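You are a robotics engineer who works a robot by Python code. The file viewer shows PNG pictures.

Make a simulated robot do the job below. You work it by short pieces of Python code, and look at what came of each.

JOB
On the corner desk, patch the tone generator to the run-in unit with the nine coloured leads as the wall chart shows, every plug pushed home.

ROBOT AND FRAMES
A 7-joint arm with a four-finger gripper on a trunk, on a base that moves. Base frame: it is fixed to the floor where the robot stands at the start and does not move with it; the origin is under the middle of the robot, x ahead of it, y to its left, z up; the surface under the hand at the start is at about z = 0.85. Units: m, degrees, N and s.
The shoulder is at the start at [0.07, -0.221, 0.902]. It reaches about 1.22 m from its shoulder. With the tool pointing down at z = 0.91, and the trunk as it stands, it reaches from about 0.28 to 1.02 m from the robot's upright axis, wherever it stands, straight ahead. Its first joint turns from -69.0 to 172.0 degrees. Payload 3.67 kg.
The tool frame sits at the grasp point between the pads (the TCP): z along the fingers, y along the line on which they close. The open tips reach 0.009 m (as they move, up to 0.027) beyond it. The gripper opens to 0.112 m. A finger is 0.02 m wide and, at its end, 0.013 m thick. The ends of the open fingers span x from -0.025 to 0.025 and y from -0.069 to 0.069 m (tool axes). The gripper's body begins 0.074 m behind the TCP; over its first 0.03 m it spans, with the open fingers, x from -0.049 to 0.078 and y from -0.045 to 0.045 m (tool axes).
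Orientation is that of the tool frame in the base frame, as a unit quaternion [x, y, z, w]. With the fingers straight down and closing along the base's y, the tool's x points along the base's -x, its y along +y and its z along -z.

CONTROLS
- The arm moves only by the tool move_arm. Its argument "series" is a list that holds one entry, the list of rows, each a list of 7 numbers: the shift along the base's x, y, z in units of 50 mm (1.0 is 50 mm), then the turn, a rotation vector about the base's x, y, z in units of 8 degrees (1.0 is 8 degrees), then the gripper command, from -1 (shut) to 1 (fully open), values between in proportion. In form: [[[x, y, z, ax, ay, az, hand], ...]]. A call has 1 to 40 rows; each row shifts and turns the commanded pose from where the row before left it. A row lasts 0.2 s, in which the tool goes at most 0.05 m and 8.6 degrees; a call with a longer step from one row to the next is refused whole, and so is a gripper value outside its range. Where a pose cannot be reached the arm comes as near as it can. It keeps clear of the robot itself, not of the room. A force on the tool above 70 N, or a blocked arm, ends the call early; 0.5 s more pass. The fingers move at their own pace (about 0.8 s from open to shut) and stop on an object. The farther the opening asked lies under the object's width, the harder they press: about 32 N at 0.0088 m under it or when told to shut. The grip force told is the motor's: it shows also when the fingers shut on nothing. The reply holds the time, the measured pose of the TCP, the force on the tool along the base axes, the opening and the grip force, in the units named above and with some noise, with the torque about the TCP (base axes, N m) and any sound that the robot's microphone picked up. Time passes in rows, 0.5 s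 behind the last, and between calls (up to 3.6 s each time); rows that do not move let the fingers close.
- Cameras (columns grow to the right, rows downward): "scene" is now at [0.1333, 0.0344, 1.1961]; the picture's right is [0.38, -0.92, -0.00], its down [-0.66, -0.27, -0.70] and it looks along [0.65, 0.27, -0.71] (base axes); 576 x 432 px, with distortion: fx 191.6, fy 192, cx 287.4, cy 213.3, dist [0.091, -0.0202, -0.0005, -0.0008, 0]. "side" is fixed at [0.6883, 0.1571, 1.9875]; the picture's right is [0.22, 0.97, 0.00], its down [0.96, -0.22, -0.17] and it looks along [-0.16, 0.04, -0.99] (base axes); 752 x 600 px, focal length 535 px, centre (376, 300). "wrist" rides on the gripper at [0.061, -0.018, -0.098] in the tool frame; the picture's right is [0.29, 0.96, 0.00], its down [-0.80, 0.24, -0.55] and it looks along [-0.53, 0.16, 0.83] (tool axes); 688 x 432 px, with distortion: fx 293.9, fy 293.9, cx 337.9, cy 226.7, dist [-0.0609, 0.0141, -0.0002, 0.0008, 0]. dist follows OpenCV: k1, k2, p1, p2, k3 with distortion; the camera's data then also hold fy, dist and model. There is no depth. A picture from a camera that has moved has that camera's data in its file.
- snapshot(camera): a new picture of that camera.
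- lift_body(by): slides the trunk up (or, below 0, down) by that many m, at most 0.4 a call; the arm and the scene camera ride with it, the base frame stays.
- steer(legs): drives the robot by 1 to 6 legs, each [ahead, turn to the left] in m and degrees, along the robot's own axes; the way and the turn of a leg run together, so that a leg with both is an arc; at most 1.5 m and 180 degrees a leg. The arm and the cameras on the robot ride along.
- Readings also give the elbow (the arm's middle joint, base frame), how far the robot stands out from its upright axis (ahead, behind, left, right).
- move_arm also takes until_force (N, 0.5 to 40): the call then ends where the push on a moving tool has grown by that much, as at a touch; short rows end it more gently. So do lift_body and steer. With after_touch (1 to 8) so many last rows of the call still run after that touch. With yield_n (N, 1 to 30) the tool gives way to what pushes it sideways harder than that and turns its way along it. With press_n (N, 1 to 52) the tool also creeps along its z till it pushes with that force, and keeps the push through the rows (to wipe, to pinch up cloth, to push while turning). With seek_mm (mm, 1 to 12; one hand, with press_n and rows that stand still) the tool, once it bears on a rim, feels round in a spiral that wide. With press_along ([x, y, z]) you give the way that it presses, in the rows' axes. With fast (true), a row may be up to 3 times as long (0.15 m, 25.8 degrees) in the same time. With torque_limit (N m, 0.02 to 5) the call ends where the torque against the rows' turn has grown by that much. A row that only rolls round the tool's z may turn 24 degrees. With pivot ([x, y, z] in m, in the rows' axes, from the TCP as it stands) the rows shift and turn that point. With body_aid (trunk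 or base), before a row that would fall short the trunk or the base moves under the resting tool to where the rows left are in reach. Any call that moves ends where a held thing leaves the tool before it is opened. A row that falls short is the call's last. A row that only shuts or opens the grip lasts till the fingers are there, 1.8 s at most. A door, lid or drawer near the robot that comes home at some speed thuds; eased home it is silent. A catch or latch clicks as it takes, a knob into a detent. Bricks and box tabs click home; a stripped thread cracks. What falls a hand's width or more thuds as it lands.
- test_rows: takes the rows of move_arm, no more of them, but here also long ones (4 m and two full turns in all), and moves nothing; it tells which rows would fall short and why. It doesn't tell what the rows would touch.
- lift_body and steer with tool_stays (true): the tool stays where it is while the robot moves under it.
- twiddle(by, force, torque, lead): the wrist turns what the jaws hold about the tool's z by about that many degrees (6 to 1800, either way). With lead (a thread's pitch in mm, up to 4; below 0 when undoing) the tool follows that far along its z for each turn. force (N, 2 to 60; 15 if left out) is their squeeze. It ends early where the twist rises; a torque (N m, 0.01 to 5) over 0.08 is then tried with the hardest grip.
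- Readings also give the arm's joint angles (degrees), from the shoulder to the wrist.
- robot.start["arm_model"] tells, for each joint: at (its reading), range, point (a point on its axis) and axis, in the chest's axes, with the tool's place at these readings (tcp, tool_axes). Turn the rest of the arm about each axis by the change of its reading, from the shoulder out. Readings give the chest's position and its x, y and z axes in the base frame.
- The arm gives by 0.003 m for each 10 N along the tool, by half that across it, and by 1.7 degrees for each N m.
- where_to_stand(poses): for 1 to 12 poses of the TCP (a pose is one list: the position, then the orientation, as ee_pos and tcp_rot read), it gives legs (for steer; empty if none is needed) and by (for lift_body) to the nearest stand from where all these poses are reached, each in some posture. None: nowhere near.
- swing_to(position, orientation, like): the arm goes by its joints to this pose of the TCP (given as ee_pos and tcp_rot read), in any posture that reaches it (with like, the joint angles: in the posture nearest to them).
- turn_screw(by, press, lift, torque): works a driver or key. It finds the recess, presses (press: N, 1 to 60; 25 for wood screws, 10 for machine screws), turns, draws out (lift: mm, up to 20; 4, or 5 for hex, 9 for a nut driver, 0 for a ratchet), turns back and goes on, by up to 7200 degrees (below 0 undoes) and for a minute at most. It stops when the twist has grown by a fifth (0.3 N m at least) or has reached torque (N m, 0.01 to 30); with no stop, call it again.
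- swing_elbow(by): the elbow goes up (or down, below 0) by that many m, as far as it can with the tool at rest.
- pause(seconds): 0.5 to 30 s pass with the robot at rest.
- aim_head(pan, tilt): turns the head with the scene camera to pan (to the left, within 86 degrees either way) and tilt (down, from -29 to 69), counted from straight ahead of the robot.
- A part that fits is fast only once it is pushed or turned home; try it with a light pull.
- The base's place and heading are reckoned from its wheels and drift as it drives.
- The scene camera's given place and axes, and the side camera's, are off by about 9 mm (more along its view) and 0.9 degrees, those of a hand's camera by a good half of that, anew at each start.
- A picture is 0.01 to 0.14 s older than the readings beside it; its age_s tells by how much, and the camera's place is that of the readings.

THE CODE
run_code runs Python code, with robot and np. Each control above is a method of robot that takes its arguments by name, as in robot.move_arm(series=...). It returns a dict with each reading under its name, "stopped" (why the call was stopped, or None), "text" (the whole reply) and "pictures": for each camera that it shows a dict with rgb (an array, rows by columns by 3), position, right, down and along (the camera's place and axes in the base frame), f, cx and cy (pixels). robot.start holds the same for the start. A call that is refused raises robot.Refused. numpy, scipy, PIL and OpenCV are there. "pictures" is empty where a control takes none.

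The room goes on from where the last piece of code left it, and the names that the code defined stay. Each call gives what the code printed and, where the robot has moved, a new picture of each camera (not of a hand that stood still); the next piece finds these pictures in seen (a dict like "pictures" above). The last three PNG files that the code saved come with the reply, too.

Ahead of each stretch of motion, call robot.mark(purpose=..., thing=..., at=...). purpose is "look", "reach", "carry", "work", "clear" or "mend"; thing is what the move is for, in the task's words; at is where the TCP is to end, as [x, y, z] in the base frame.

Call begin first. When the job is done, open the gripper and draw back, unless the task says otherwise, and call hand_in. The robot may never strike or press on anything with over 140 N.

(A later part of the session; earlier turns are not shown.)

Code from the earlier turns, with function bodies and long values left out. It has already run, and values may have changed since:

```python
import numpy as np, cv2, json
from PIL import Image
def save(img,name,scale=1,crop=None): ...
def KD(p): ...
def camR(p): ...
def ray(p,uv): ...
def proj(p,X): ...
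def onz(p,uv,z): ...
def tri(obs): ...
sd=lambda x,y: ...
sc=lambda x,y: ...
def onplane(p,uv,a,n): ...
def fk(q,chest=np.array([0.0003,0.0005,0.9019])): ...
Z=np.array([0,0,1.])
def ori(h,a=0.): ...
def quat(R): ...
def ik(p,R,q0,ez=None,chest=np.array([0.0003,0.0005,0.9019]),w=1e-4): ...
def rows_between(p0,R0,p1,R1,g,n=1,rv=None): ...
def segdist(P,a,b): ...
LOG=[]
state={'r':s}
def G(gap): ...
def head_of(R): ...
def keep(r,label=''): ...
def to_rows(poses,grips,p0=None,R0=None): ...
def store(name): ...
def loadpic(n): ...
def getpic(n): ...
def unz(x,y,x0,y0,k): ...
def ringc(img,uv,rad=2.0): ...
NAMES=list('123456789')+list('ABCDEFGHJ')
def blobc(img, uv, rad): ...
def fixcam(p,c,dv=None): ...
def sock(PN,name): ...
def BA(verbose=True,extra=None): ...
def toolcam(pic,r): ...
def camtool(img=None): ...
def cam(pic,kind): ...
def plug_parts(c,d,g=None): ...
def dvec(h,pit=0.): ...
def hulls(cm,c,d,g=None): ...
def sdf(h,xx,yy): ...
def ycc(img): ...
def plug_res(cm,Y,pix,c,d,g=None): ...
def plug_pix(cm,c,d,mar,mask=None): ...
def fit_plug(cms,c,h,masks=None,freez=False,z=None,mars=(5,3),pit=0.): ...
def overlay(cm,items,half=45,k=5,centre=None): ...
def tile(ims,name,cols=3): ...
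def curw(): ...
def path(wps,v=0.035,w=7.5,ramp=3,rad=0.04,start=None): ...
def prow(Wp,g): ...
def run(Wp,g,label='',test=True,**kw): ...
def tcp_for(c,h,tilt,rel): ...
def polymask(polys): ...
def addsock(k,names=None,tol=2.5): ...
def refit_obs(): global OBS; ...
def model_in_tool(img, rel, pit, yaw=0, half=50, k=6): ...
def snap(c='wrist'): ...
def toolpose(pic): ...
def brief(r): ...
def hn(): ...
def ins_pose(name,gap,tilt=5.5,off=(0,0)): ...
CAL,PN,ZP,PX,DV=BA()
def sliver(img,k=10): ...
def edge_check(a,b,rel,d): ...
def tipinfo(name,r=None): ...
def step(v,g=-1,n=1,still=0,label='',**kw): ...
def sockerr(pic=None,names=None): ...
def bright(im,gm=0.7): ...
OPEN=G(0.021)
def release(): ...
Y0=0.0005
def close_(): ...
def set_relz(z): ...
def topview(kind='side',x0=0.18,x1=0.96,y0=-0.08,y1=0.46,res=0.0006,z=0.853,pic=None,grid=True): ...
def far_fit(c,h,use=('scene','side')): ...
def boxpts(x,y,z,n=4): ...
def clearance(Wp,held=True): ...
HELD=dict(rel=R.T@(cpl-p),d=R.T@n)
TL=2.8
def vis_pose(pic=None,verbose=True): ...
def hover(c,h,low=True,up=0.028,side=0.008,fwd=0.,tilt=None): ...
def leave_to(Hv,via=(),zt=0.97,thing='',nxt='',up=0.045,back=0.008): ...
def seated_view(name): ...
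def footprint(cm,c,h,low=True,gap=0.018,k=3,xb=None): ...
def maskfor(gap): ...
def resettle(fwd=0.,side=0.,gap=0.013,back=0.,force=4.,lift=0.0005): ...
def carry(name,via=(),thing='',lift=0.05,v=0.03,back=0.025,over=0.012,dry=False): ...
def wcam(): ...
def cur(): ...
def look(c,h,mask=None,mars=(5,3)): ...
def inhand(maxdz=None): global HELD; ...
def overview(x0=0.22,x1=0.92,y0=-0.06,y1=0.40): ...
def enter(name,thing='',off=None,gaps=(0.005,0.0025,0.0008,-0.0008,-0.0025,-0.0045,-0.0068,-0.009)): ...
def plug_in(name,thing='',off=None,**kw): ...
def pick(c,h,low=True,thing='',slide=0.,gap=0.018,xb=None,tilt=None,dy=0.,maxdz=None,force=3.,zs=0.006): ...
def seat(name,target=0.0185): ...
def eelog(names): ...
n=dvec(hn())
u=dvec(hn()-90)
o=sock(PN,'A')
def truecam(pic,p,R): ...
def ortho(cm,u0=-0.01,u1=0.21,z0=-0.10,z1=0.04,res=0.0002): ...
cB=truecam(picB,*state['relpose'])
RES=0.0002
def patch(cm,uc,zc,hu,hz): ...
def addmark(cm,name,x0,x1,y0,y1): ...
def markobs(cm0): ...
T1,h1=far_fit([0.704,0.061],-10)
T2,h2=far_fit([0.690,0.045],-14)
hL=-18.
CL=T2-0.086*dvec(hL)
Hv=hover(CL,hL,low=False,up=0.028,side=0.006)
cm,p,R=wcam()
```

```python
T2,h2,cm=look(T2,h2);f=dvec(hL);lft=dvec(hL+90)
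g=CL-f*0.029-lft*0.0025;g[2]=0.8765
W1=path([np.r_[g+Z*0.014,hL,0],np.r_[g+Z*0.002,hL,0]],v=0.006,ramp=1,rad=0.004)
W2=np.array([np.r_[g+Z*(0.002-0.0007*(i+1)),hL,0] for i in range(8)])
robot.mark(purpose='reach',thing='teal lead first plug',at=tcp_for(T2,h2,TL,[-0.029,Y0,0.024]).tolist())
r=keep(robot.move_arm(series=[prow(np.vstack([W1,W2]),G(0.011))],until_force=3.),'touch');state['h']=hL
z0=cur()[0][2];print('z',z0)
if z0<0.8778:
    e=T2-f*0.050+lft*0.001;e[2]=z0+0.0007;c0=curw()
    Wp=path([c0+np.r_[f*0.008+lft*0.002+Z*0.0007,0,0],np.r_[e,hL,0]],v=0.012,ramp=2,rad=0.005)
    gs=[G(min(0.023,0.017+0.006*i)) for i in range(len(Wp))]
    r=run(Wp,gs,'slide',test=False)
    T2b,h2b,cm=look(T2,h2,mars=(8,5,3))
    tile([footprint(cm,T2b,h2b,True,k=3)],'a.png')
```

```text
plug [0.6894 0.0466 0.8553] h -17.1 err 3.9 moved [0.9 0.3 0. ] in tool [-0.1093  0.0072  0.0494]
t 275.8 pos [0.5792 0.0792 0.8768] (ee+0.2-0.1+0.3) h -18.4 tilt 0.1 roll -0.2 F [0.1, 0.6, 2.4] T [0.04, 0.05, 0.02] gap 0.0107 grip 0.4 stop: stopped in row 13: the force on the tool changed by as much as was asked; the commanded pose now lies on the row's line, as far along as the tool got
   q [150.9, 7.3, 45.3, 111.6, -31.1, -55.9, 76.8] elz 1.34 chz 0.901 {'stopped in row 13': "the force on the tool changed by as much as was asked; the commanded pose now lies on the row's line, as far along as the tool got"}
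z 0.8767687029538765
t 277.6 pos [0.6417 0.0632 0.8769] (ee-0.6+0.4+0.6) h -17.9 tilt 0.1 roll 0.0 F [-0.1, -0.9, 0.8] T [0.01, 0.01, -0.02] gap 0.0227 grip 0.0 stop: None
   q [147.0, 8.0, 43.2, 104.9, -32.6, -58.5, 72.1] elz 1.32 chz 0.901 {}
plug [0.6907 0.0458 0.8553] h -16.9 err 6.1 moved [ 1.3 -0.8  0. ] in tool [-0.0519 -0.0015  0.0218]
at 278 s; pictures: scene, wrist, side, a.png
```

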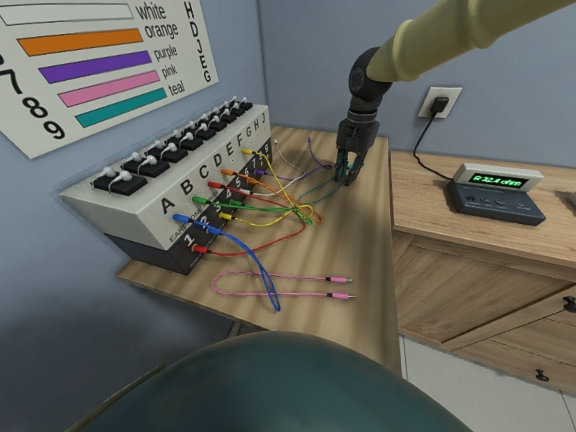

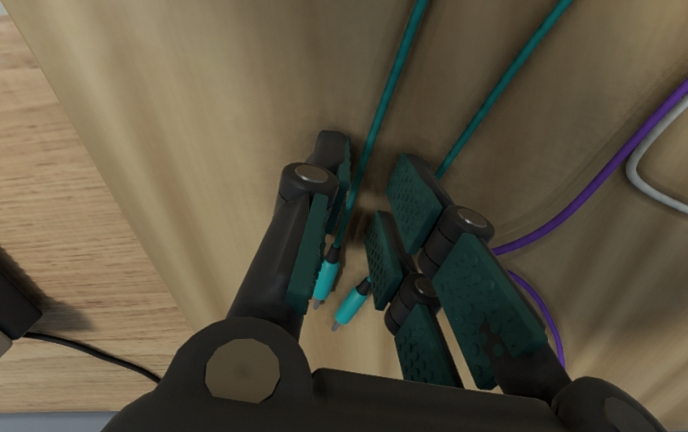

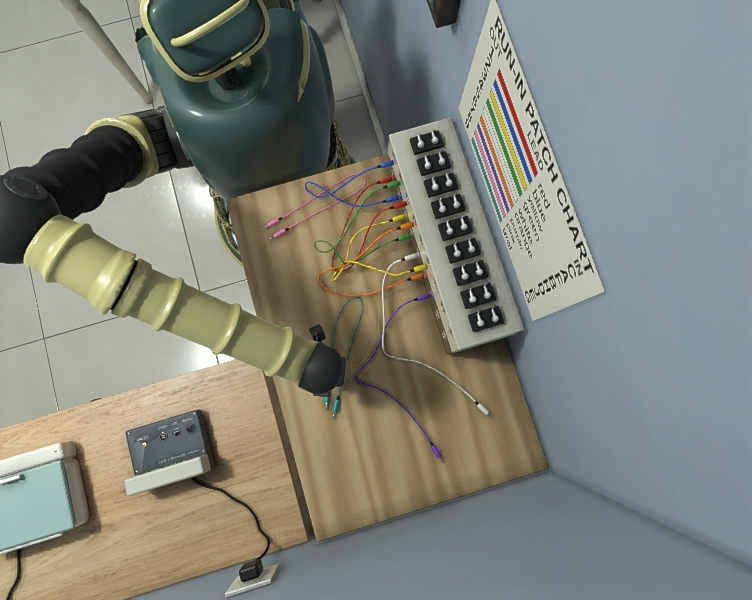

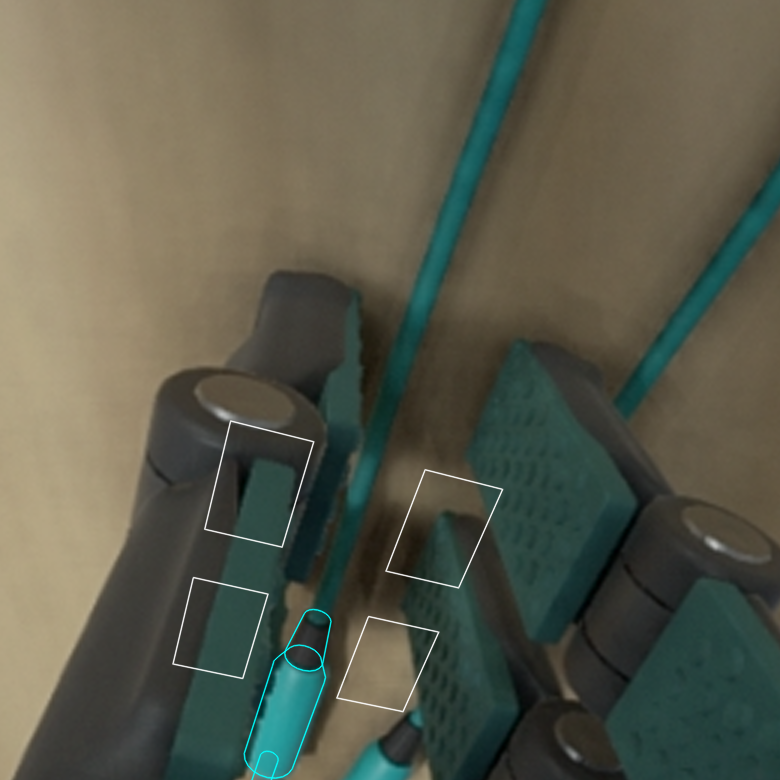

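```python
def pick_low(c,h,low=True,thing='',gap=0.018,force=3.,xb=None,tilt=None):
    tilt=(TL if low else 0.) if tilt is None else tilt;xb=(-0.029 if low else -0.022) if xb is None else xb
    g=tcp_for(c,h,tilt,[xb,Y0,0.025]);zt=0.8765+0.00042*abs(tilt);g[2]=zt
    W1=path([np.r_[g+Z*0.0018,h,tilt]],v=0.005,ramp=1,rad=0.004)
    W2=np.array([np.r_[g+Z*(0.0018-0.0007*(i+1)),h,tilt] for i in range(9)])
    robot.mark(purpose='reach',thing=thing,at=g.tolist())
    r=keep(robot.move_arm(series=[prow(np.vstack([W1,W2]),G(gap))],until_force=force),'touch');state['h']=h
    state['pk']=dict(c=c,h=h,zt=zt,tilt=tilt,low=low,gap=gap)
    return inhand()
ok=pick_low(T2b,h2b,True,'teal lead first plug',xb=-0.0285);print(ok,HELD)
```

```text
t 280.4 pos [0.6618 0.0535 0.8782] (ee+0.3+0.5+0.5) h -16.9 tilt 2.5 roll -0.0 F [-0.4, 0.1, 1.0] T [0.01, 0.05, 0.01] gap 0.0174 grip 0.2 stop: stopped in row 11: the force on the tool changed by as much as was asked; the commanded pose now lies on the row's line, as far along as the tool got
   q [147.1, 7.7, 41.8, 103.8, -34.3, -57.8, 70.5] elz 1.32 chz 0.901 {'stopped in row 11': "the force on the tool changed by as much as was asked; the commanded pose now lies on the row's line, as far along as the tool got"}
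   touch dz 0.5
   in hand [-29.6364   0.9744  24.2551] yaw 1.7 err 7.4 moved [ 0.7 -0.3  0. ]
   z by vision 24.3 by touch 24.1
rel [-29.6943   0.5     24.3343]
t 281.0 pos [0.662  0.0537 0.8785] (ee+0.2+0.1+0.6) h -16.9 tilt 2.8 roll 0.2 F [0.1, 0.0, 1.0] T [0.02, -0.06, 0.03] gap 0.0099 grip 32.0 stop: None
   q [147.2, 7.7, 41.7, 104.0, -34.4, -57.4, 70.6] elz 1.32 chz 0.901 {'mean force': [-0.07, 0.53, 1.26]}
True {'rel': array([-0.0297,  0.0005,  0.0243]), 'd': array([-0.9988,  0.    ,  0.0488])}
at 281 s; pictures: scene, wrist, side, a.png
```

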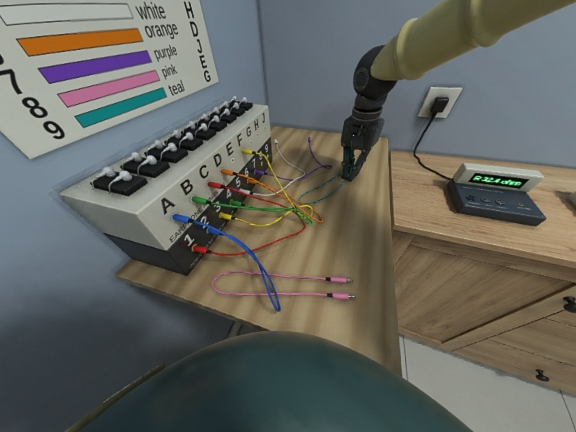

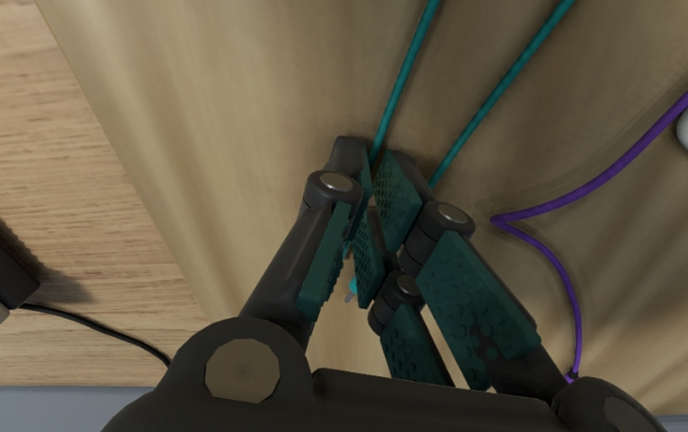

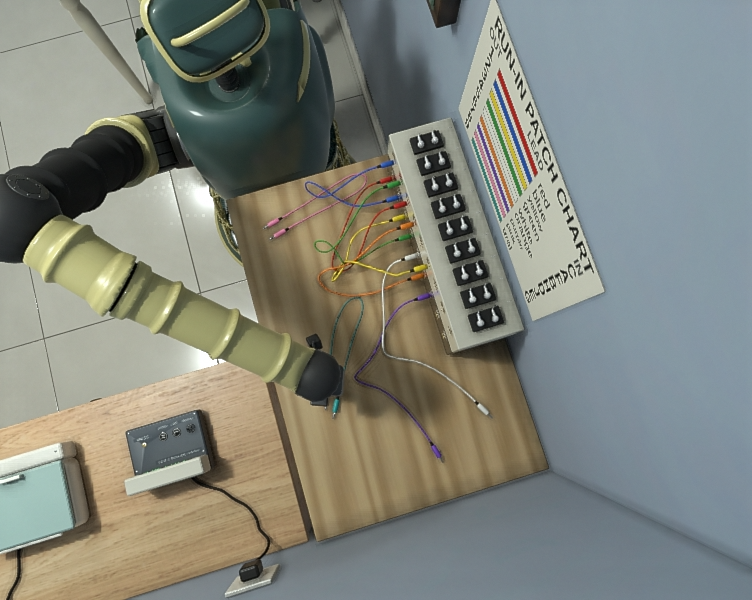

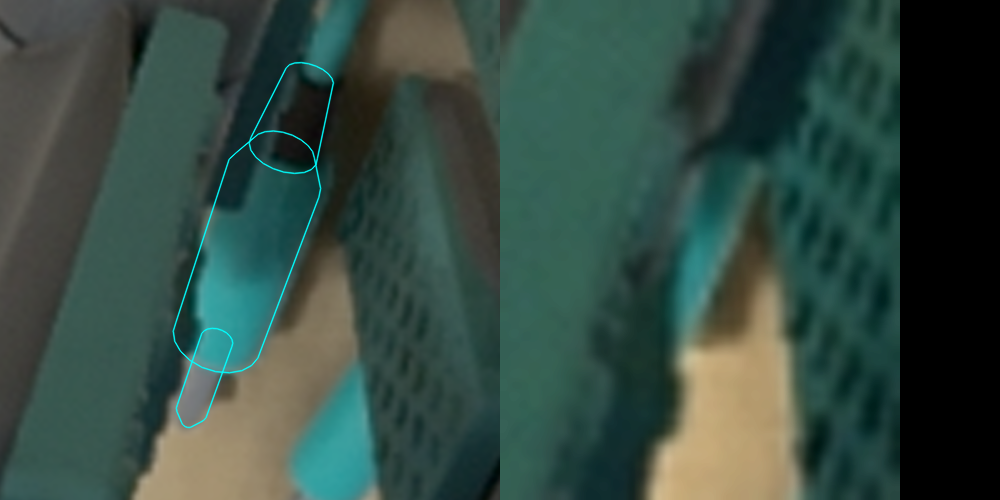

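```python
for i,(lab,rr) in enumerate(LOG):
    if lab in('close',) or lab.startswith('pre'):
        print(lab,round(rr['t'],1),np.round(rr['ee_pos'],4),rr['finger_gap'],rr.get('mean force'))
pic=snap();cm,p,R=wcam();c_=p+R@HELD['rel'];d_=R@HELD['d']
ims=[]
for dz in(0,0.001):
    im=cv2.resize(bright(pic['rgb'])[225:285,330:370],None,fx=12,fy=12,interpolation=cv2.INTER_CUBIC)
    for kk,h_ in hulls(cm,c_+R[:,2]*dz,d_):
        if kk!='cable': cv2.polylines(im,[np.round(((h_-[330,225])*12+5.5)*8).astype(np.int32)],True,(255,0,0),1,cv2.LINE_AA,3)
    ims.append(im)
tile(ims,'a.png')
```

```text
close 16.5 [0.4372 0.1725 0.8784] 0.0095 [-0.19, 0.1, -0.01]
pre1 19.4 [0.2665 0.2195 0.9133] 0.0095 None
close 37.4 [0.7788 0.117  0.8778] 0.0097 [-0.01, 0.27, 0.39]
pre2 43.9 [0.3116 0.2235 0.9136] 0.0097 None
close 60.9 [0.795  0.1936 0.8794] 0.0097 [0.57, 0.32, 1.45]
pre7 70.5 [0.5353 0.2402 0.9127] 0.0097 None
close 79.7 [0.5347 0.2566 0.9059] 0.0104 [0.07, -0.01, 0.22]
close 92.9 [0.3876 0.1084 0.8779] 0.0093 [0.07, 0.11, 0.23]
pre3 97.5 [0.3563 0.2245 0.9128] 0.0093 None
close 109.5 [0.5756 0.0923 0.8776] 0.0096 [-0.05, 0.08, 0.44]
pre4 113.1 [0.4022 0.2279 0.9132] 0.0096 None
close 124.2 [0.4722 0.2118 0.8774] 0.0097 [0.15, -0.24, 0.12]
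preC 126.9 [0.3542 0.234  0.9983] 0.0097 None
close 141.1 [0.5126 0.0112 0.8781] 0.0095 [-0.53, -0.03, 0.42]
pre6 150.5 [0.4914 0.2339 0.9132] 0.0095 None
close 162.6 [0.7932 0.3456 0.877 ] 0.0102 [0.41, -0.32, 0.85]
pre5 168.6 [0.4465 0.2325 0.911 ] 0.0102 None
close 184.4 [0.4793 0.0469 0.8764] 0.0097 [-0.18, 0.26, 0.27]
preD 189.7 [0.4019 0.2386 0.9984] 0.0097 None
close 204.8 [0.3283 0.1443 0.8765] 0.0095 [-0.12, 0.07, 0.57]
preF 211.6 [0.4916 0.2433 0.9985] 0.0095 None
close 225.3 [0.5663 0.132  0.8771] 0.0101 [-0.29, -0.23, 0.23]
preB 231.0 [0.3125 0.2322 0.9967] 0.0095 None
close 246.2 [0.5408 0.1545 0.8763] 0.0034 None
close 258.3 [0.5506 0.0308 0.8771] 0.0096 [-0.45, 0.12, 0.55]
preA 262.5 [0.2656 0.2289 0.9968] 0.0096 None
close 281.0 [0.6622 0.0538 0.8791] 0.0099 [-0.07, 0.53, 1.26]
at 281 s; pictures: a.png
```

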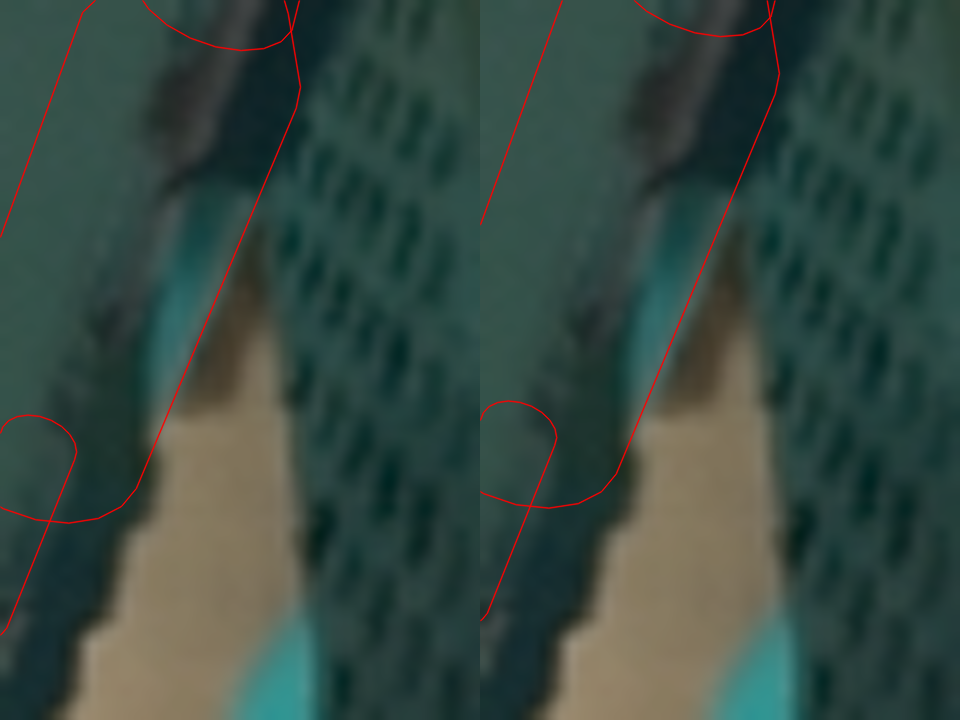

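```python
k=state['pk'];tl=1.9;c_=cur()[0]+cur()[1]@HELD['rel'];c_[2]=ZP
g=tcp_for(c_,k['h'],tl,[-0.029,Y0,0.0235]);zt=0.8765+0.00042*tl;zn=cur()[0][2]
robot.mark(purpose='mend',thing='teal lead first plug, gripped deeper',at=[g[0],g[1],zt])
W=[np.r_[g[:2],zn+0.0003,k['h'],2.6],np.r_[g[:2],zn+0.0003,k['h'],tl]]+[np.r_[g[:2],zn-0.0005*i,k['h'],tl] for i in range(8)]
r=keep(robot.move_arm(series=[prow(np.array(W),G(0.0145))],until_force=4.),'touch');state['h']=k['h']
state['pk']=dict(c=c_,h=k['h'],zt=zt,tilt=tl,low=True,gap=0.0145);old=state['sl']
ok=inhand();print(ok,HELD);tile([state['pre'],old,state['sl']],'a.png')
```

```text
t 283.4 pos [0.6633 0.0538 0.8772] (ee+0.3+0.2+0.2) h -17.0 tilt 1.7 roll 0.1 F [0.3, 0.8, 1.0] T [0.01, 0.05, 0.01] gap 0.0144 grip 0.0 stop: stopped in row 9: the force on the tool changed by as much as was asked; the commanded pose now lies on the row's line, as far along as the tool got
   q [146.6, 7.8, 41.8, 103.3, -33.8, -58.2, 69.9] elz 1.32 chz 0.901 {'stopped in row 9': "the force on the tool changed by as much as was asked; the commanded pose now lies on the row's line, as far along as the tool got"}
   touch dz -0.0
   in hand [-27.4111  -0.1107  22.819 ] yaw 0.6 err 6.0 moved [-1.5  0.2  0. ]
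   z by vision 22.8 by touch 23.2
rel [-27.6748   0.5     23.1846]
t 283.9 pos [0.6637 0.0539 0.8773] (ee-0.1+0.3+0.5) h -16.9 tilt 1.9 roll 0.2 F [0.8, -0.6, 0.9] T [-0.03, -0.02, -0.01] gap 0.0098 grip 31.8 stop: None
   q [146.6, 7.8, 41.8, 103.3, -33.7, -58.2, 70.0] elz 1.32 chz 0.901 {'mean force': [-0.14, 0.15, 0.55]}
True {'rel': array([-0.0277,  0.0005,  0.0232]), 'd': array([-0.9995,  0.    ,  0.0332])}
at 284 s; pictures: scene, wrist, side, a.png
```

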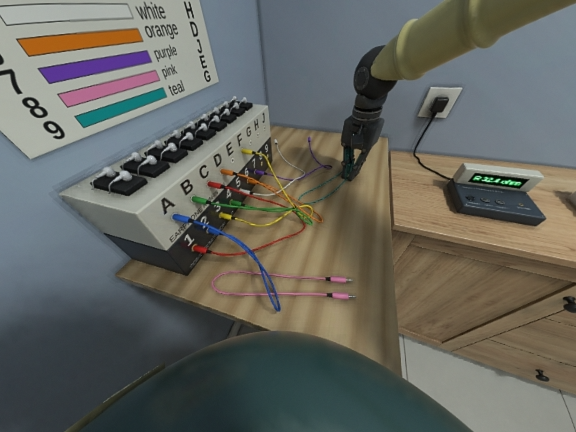

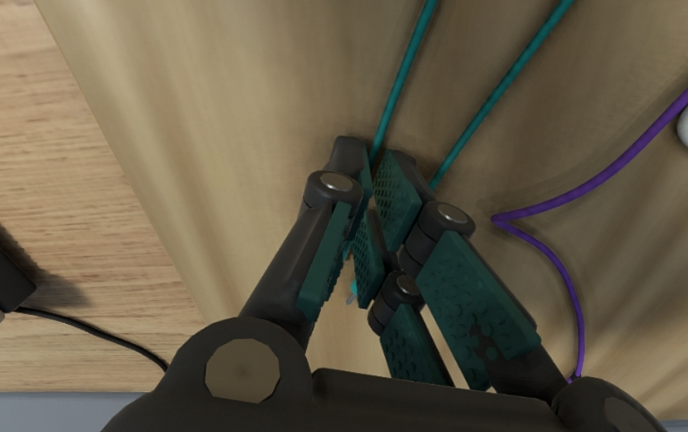

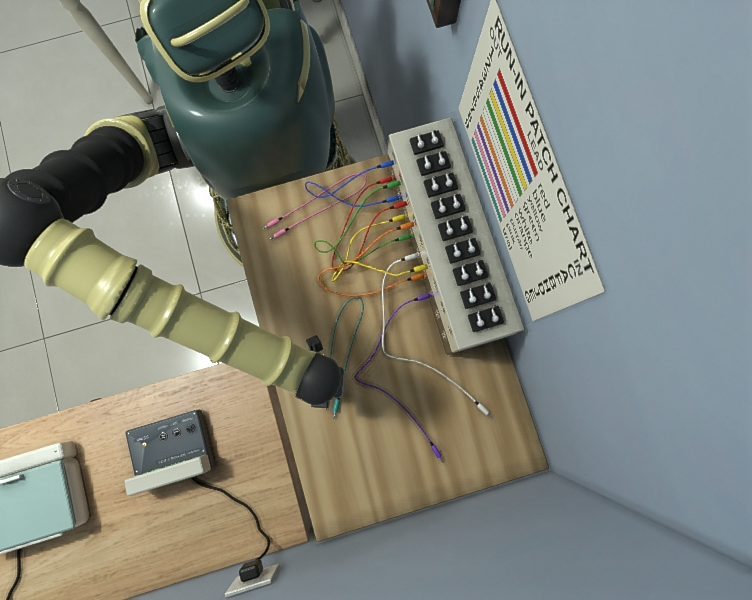

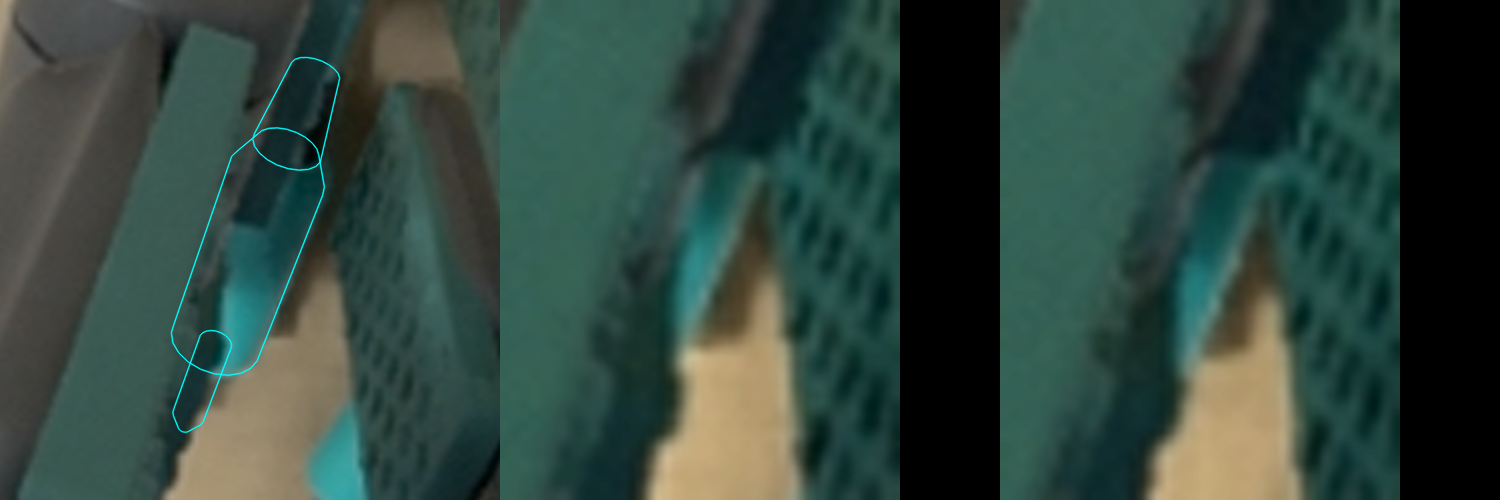

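```python
eelog(('3','4','5','6'))
r=carry('9',[[0.645,0.10,0.975,45,3],[0.625,0.19,0.965,90,5]],thing='teal lead first plug to socket 9',lift=0.06)
overview(0.3,0.9,-0.08,0.36)
```

```text
3 pre3 ee n -66.0 u -0.1 z 21.9 Fn -0.3 Fu 0.1 Fz 0.7 [-0.01  0.04 -0.02] None
3 enter ee n -48.7 u 0.0 z 21.3 Fn -2.7 Fu -0.8 Fz -3.3 [-0.17  0.03  0.04] None
3 push ee n -39.9 u -0.5 z 21.0 Fn -7.8 Fu -0.9 Fz -0.1 [-0.22 -0.02  0.04] snap
3 pull ee n -40.0 u -0.4 z 20.9 Fn 2.3 Fu -1.7 Fz -3.1 [-0.11  0.04  0.13] None
4 pre4 ee n -65.9 u 0.9 z 22.3 Fn 0.1 Fu 0.0 Fz -0.1 [-0.05 -0.02 -0.01] None
4 enter ee n -49.7 u 0.0 z 20.6 Fn -3.3 Fu -0.4 Fz 0.9 [-0.03  0.   -0.02] None
4 push ee n -43.2 u 0.2 z 22.2 Fn -13.6 Fu 0.2 Fz 0.9 [-0.29  0.    0.01] snap
4 pull ee n -44.5 u -1.5 z 20.8 Fn 2.8 Fu 2.6 Fz -0.2 [ 0.04 -0.03 -0.08] None
6 pre6 ee n -66.4 u 0.4 z 22.3 Fn 0.0 Fu -0.2 Fz -0.1 [0.   0.01 0.  ] None
6 enter ee n -51.1 u 0.0 z 19.7 Fn -2.2 Fu -0.2 Fz -2.0 [-0.16  0.01  0.02] None
6 push ee n -43.5 u 1.4 z 20.3 Fn -16.4 Fu -0.4 Fz 0.3 [-0.36 -0.03 -0.01] snap
6 pull ee n -43.8 u 1.5 z 20.0 Fn 2.5 Fu 0.1 Fz -2.5 [-0.08  0.01  0.03] None
5 pre5 ee n -64.5 u 0.5 z 20.1 Fn 0.6 Fu -0.3 Fz 0.6 [ 0.   -0.02 -0.01] None
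5 enter ee n -53.8 u 1.9 z 21.8 Fn -0.2 Fu -0.3 Fz -0.6 [-0.02 -0.02  0.02] None
5 enter ee n -48.2 u -0.2 z 20.9 Fn -3.7 Fu 3.0 Fz 0.7 [-0.05 -0.06 -0.14] None
5 push ee n -43.1 u -0.4 z 19.7 Fn -12.1 Fu 0.9 Fz 0.7 [-0.24 -0.03 -0.02] snap
5 pull ee n -43.4 u -0.4 z 19.2 Fn 2.6 Fu 2.1 Fz -0.2 [ 0.   -0.09 -0.17] None
clear [ 24  39  64  81  89  94  99 103 107 110 112 113 113 112  98  80  60  40  22   9   5] tilt 5.6890995474732815
t 288.4 pos [0.6252 0.2465 0.9083] (ee+0.1+0.8+0.5) h 94.1 tilt 5.9 roll -0.2 F [0.4, 1.0, -0.5] T [-0.01, 0.0, -0.02] gap 0.0098 grip 32.1 stop: None
   q [128.5, 4.5, 71.0, 92.0, -49.2, -71.1, -18.3] elz 1.22 chz 0.902 {}
   no sockets seen
   tip depth -6.8 u -0.6 z -1.0 | Fn 1.0 Fu 0.5 Fz -0.5 Tu -0.01 Tz -0.02
at 288 s; pictures: scene, wrist, side, a.png, b.png, c.png
```

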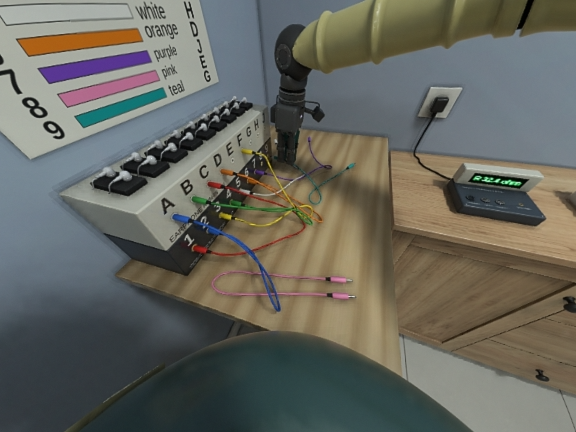

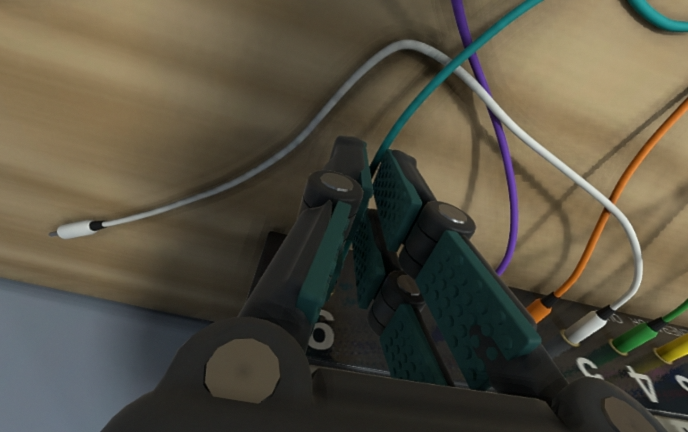

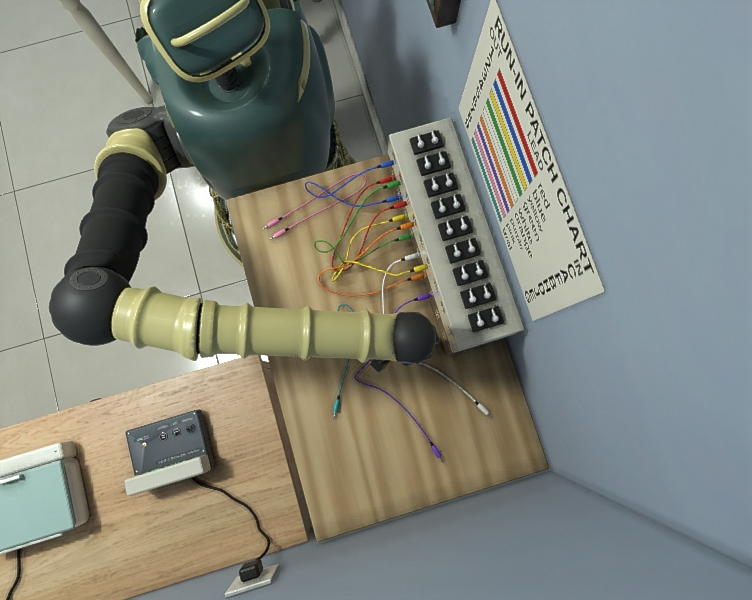

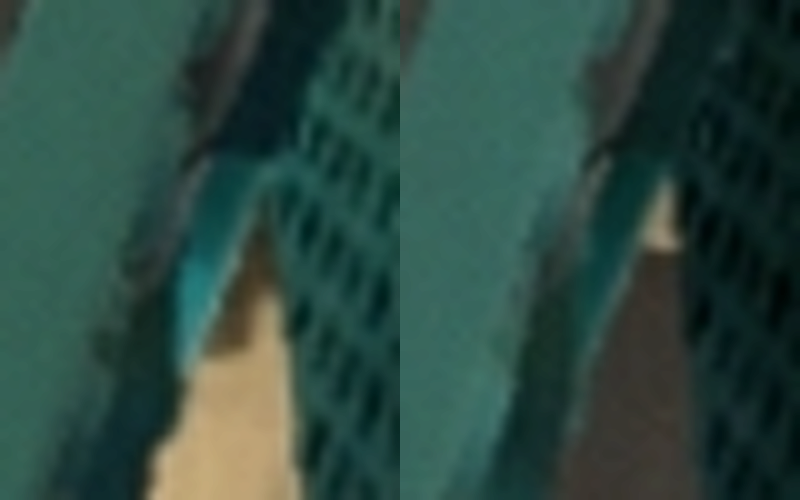

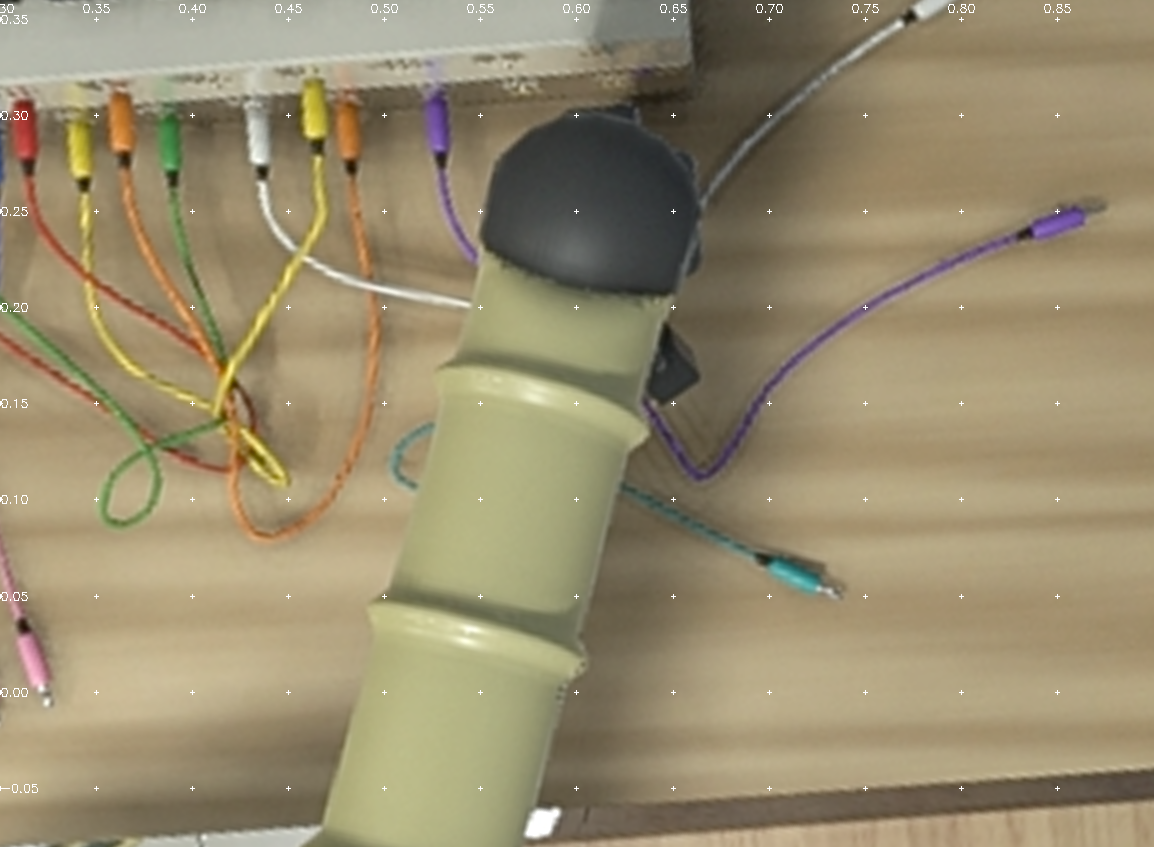

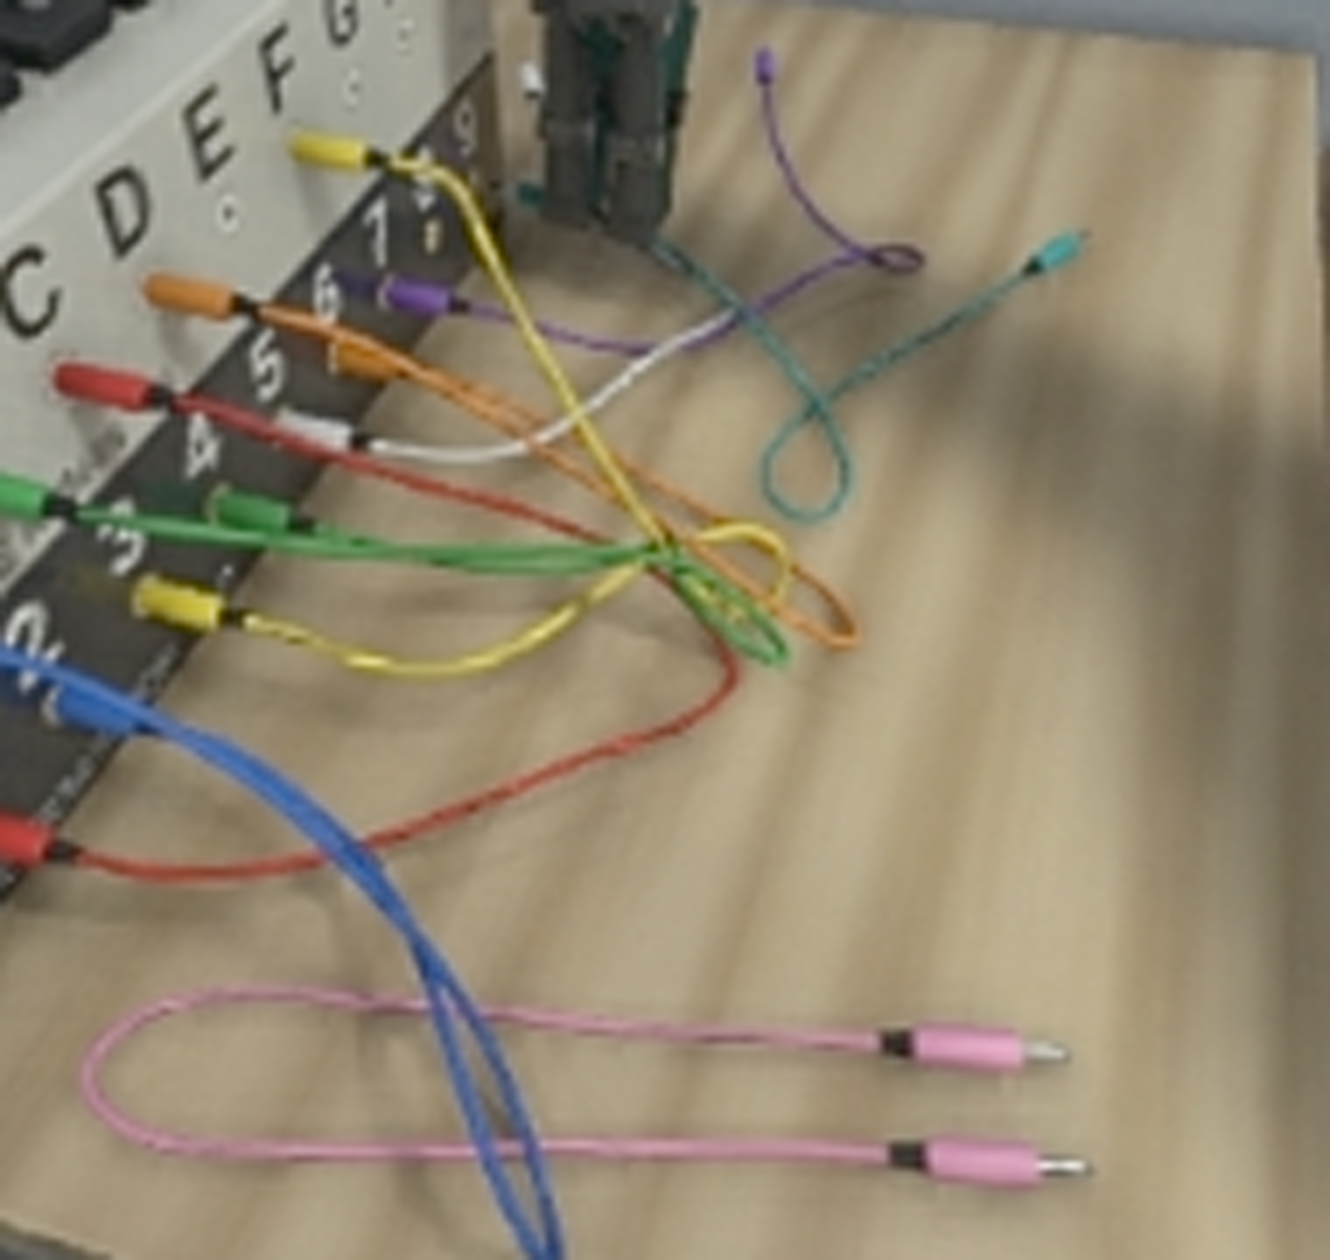

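```python
def orthoview(cm,u0,u1,z0=-0.11,z1=0.04,g=0.55):
    im=bright(ortho(cm,u0,u1,z0,z1),g).copy()
    for nme in NAMES:
        e=sock(PN,nme)-o;cx,cy=(e@u-u0)/RES,(z1-e[2])/RES
        cv2.circle(im,(int(round(cx*8)),int(round(cy*8))),int(0.0068/RES*8),(0,255,255),1,cv2.LINE_AA,3)
        cv2.line(im,(int(round(cx)),int(cy-215)),(int(round(cx)),int(cy-200)),(0,255,255),1);cv2.line(im,(int(round(cx)),int(cy-70)),(int(round(cx)),int(cy-50)),(0,255,255),1)
    for zz in(430,548):
        y=int((z1-0.04)/RES+zz);im[y,::6]=(255,0,0)
    return im
pic=snap();p_,R_=vis_pose(pic);c9=truecam(pic,p_,R_)
Image.fromarray(np.vstack([orthoview(c9,0.11,0.41,z1=-0.03),orthoview(cB,0.11,0.41,z1=-0.03)])).save('b.png')
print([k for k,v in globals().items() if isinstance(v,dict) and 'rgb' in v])
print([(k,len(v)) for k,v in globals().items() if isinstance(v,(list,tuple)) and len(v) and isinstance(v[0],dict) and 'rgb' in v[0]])
```

```text
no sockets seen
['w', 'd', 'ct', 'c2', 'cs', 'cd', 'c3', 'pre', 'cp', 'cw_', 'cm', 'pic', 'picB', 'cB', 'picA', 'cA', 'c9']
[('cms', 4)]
at 288 s; pictures: b.png
```

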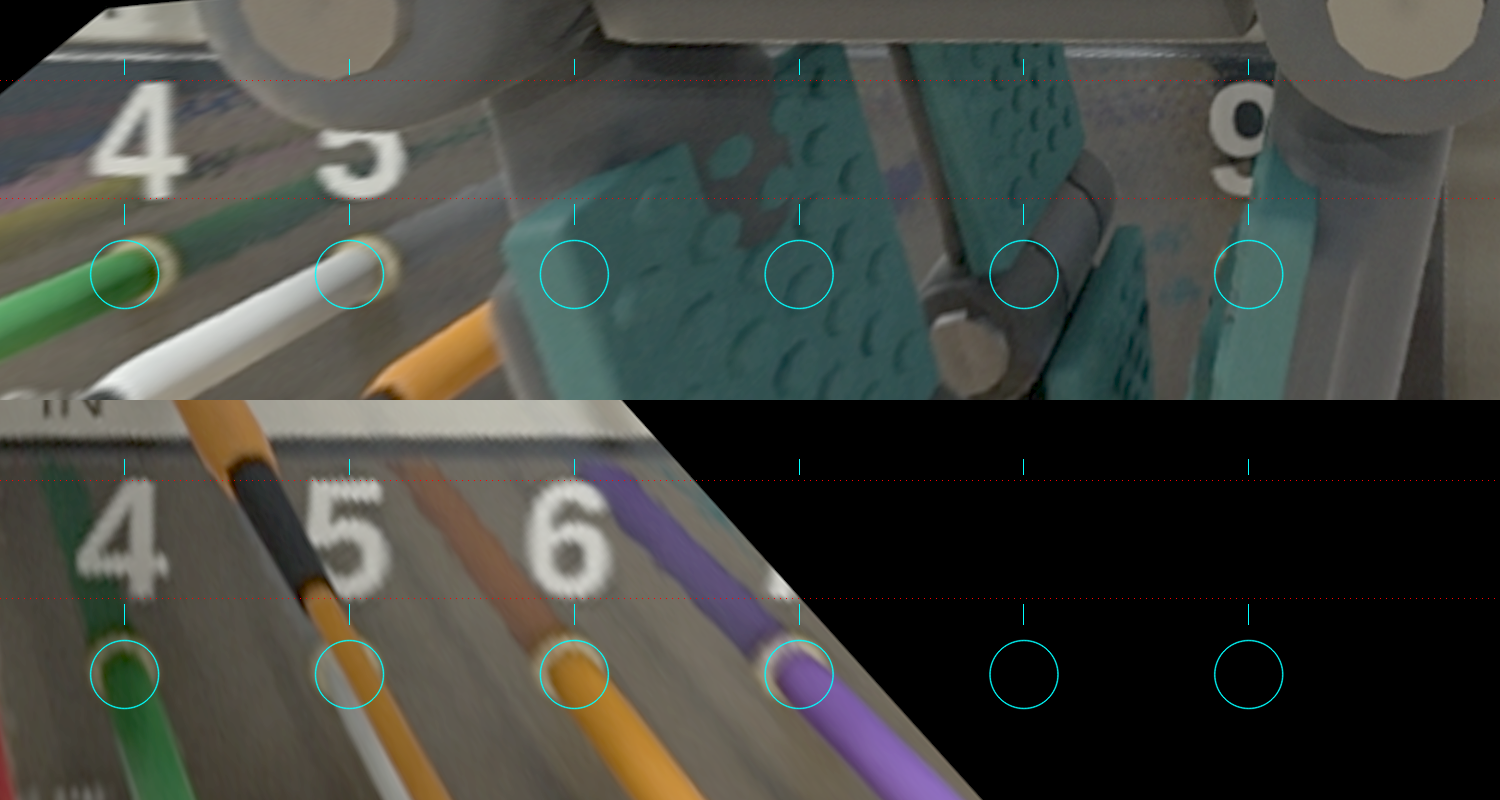

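```python
state['tilt']=5.5
ok=plug_in('9','teal lead first plug into socket 9',off=(0.0,-0.0004))
```

```text
t 290.4 pos [0.6247 0.2618 0.9092] (ee-0.6-0.2-0.1) h 94.1 tilt 5.0 roll -0.2 F [-2.4, -5.2, -1.6] T [-0.21, 0.06, 0.15] gap 0.0098 grip 32.2 stop: None
   q [128.1, 2.6, 71.7, 90.1, -49.5, -72.4, -17.9] elz 1.21 chz 0.902 {}
   tip depth 8.1 u 0.1 z -1.0 | Fn -5.0 Fu -2.8 Fz -1.6 Tu -0.21 Tz 0.15
   tip depth 8.1 u 0.1 z -1.0 | Fn -5.0 Fu -2.8 Fz -1.6 Tu -0.21 Tz 0.15
t 291.9 pos [0.624  0.2676 0.9104] (ee+0.3+0.7-0.5) h 94.4 tilt 4.7 roll 0.2 F [-2.4, -9.7, -1.8] T [-0.31, 0.01, 0.09] gap 0.0098 grip 31.7 stop: None
   q [128.0, 1.8, 71.7, 89.1, -49.1, -72.9, -18.2] elz 1.21 chz 0.902 {'mean force': [-1.47, -8.83, -2.32], 'heard': 'snap'}
   tip depth 13.8 u -0.6 z -0.0 | Fn -8.7 Fu -2.1 Fz -2.3 Tu -0.31 Tz 0.09
t 293.0 pos [0.6241 0.2676 0.9093] (ee+0.2+0.6+0.3) h 94.3 tilt 5.2 roll 0.0 F [-0.7, 2.8, -2.0] T [-0.12, 0.01, 0.05] gap 0.0098 grip 32.0 stop: None
   q [128.0, 2.1, 71.7, 89.5, -49.1, -72.4, -18.1] elz 1.22 chz 0.902 {'mean force': [-1.27, 2.33, -2.49]}
   tip depth 14.0 u -0.3 z -0.7 | Fn 2.4 Fu -1.1 Fz -2.5 Tu -0.12 Tz 0.05
HOME
at 293 s; pictures: scene, wrist, side, a.png
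```

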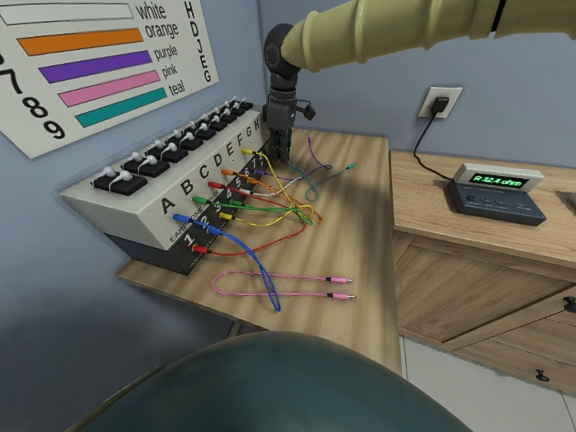

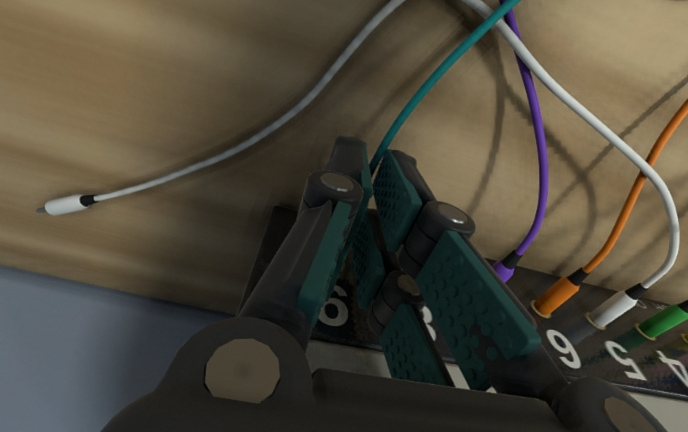

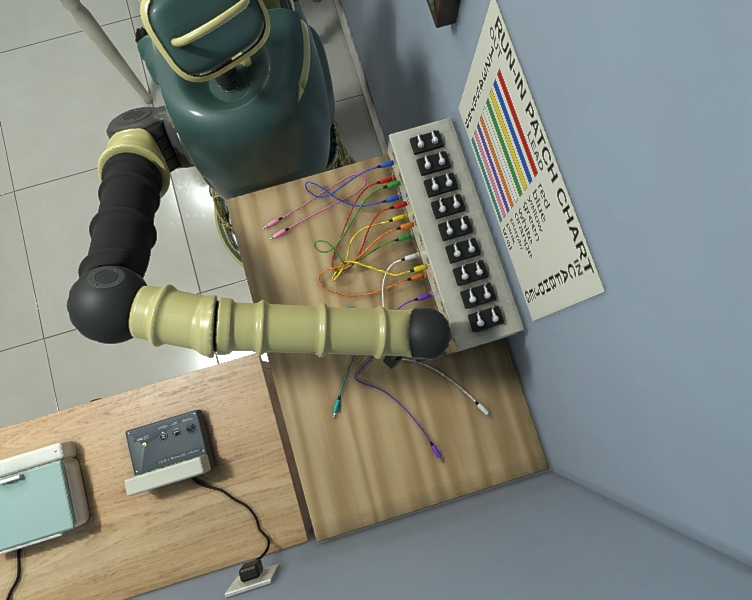

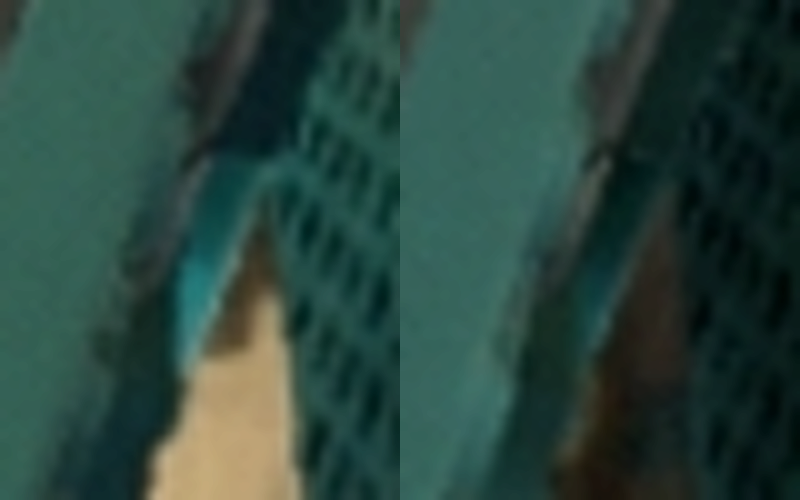

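```python
K1,k1=far_fit([0.319,0.017],-73);K2,k2=far_fit([0.292,0.008],-73)
print('K2 in K1 frame',(K2-K1)@dvec(k1),(K2-K1)@dvec(k1+90))
print([ (j.get('range')) for j in robot.start['arm_model']['joints']] if isinstance(robot.start['arm_model'],dict) and 'joints' in robot.start['arm_model'] else robot.start['arm_model'])
c0=curw()
for hh in(k1,k1+360):
    Hv=hover(K1,hh,low=True);a=c0+np.r_[-n*0.008+Z*0.045,0,0];b=Hv.copy();b[2]=0.98
    mid=[0.47,0.12,1.03,(94+hh)/2,3]
    g=Hv.copy();g[2]=0.877
    Wp=path([a,mid,b,Hv,g],v=0.045,w=8.3,rad=0.05);print(hh,len(Wp),clearance(Wp,False))
    print(robot.test_rows(series=[prow(Wp,OPEN)[:40]])['text'])
print(state['r']['stands out'],state['r']['text'])
```

```text
far fit [0.3182 0.017  0.8553] h -70.8 err 5.4
far fit [0.2908 0.0077 0.8553] h -71.2 err 5.4
K2 in K1 frame -0.0002782257439560761 -0.028929429051733593
{'at': [136.63, -3.38, 107.46, 72.19, 133.8, 112.27, -87.84], 'range': [[-66.0, 170.0], [-23.0, 147.0], [-147.0, 147.0], [2.0, 144.0], [-164.0, 164.0], [-115.0, 115.0], [-172.0, 172.0]], 'point': [[0.0699, -0.1361, 0.0001], [0.0699, -0.2214, 0.0001], [0.1768, -0.2122, 0.1133], [0.4169, -0.1559, 0.3836], [0.4382, -0.0224, 0.4652], [0.4268, 0.2794, 0.5889], [0.4269, 0.2794, 0.5339]], 'axis': [[0.0, -1.0, 0.0001], [0.7271, 0.0, -0.6865], [0.6854, 0.0591, 0.7258], [-0.6814, -0.2994, 0.6678], [-0.0349, 0.9247, 0.379], [-0.9993, -0.0376, -0.0001], [0.0001, 0.0, -1.0]], 'slides': [False, False, False, False, False, False, False], 'tcp': [0.4269, 0.2794, 0.3674], 'tool_axes': [[-1.0, 0.0001, -0.0001], [0.0001, 1.0, 0.0], [0.0001, 0.0, -1.0]]}
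-70.78730655404759 26 [  1   7  28  38  47  57  68  80  93 107 121 134 145 149 151 154 150 145 140 135 129 117  84  48  26  19]
every row is in reach
289.2126934459524 29 [  1   7  27  35  42  50  59  70  81  94 107 121 133 137 133 129 124 121 119 119 121 126 132 127 116  85  48  26  19]
every row is in reach
[0.68, 0.28, 0.31, 0.3] t: 293.0
ee_pos: [0.6243, 0.2682, 0.9096]
tcp_rot: [0.731, -0.68, -0.034, -0.031]
force: [-0.7, 2.8, -2.0]
mean force: [-1.27, 2.33, -2.49]
ft_torque: [-0.12, 0.01, 0.05]
finger_gap: 0.0098
grip_force: 32.0
joint angles: [128.0, 2.1, 71.7, 89.5, -49.1, -72.4, -18.1]
elbow: [0.4871, -0.2054, 1.2155]
joints allow a turn about the tool's z of: [160.0, -160.0]
trunk travel left (down, up): [-0.35, 0.49]
robot x, y, heading: [0.002, 0.0013, 0.2]
stands out: [0.68, 0.28, 0.31, 0.3]
chest position: [-0.0003, -0.0008, 0.9018]
chest axes: [[1.0, 0.0004, -0.0002], [-0.0004, 1.0, -0.0002], [0.0002, 0.0002, 1.0]]
head pan, tilt: [22.5, 45.5]
at 293 s; pictures: scene, wrist, side
```

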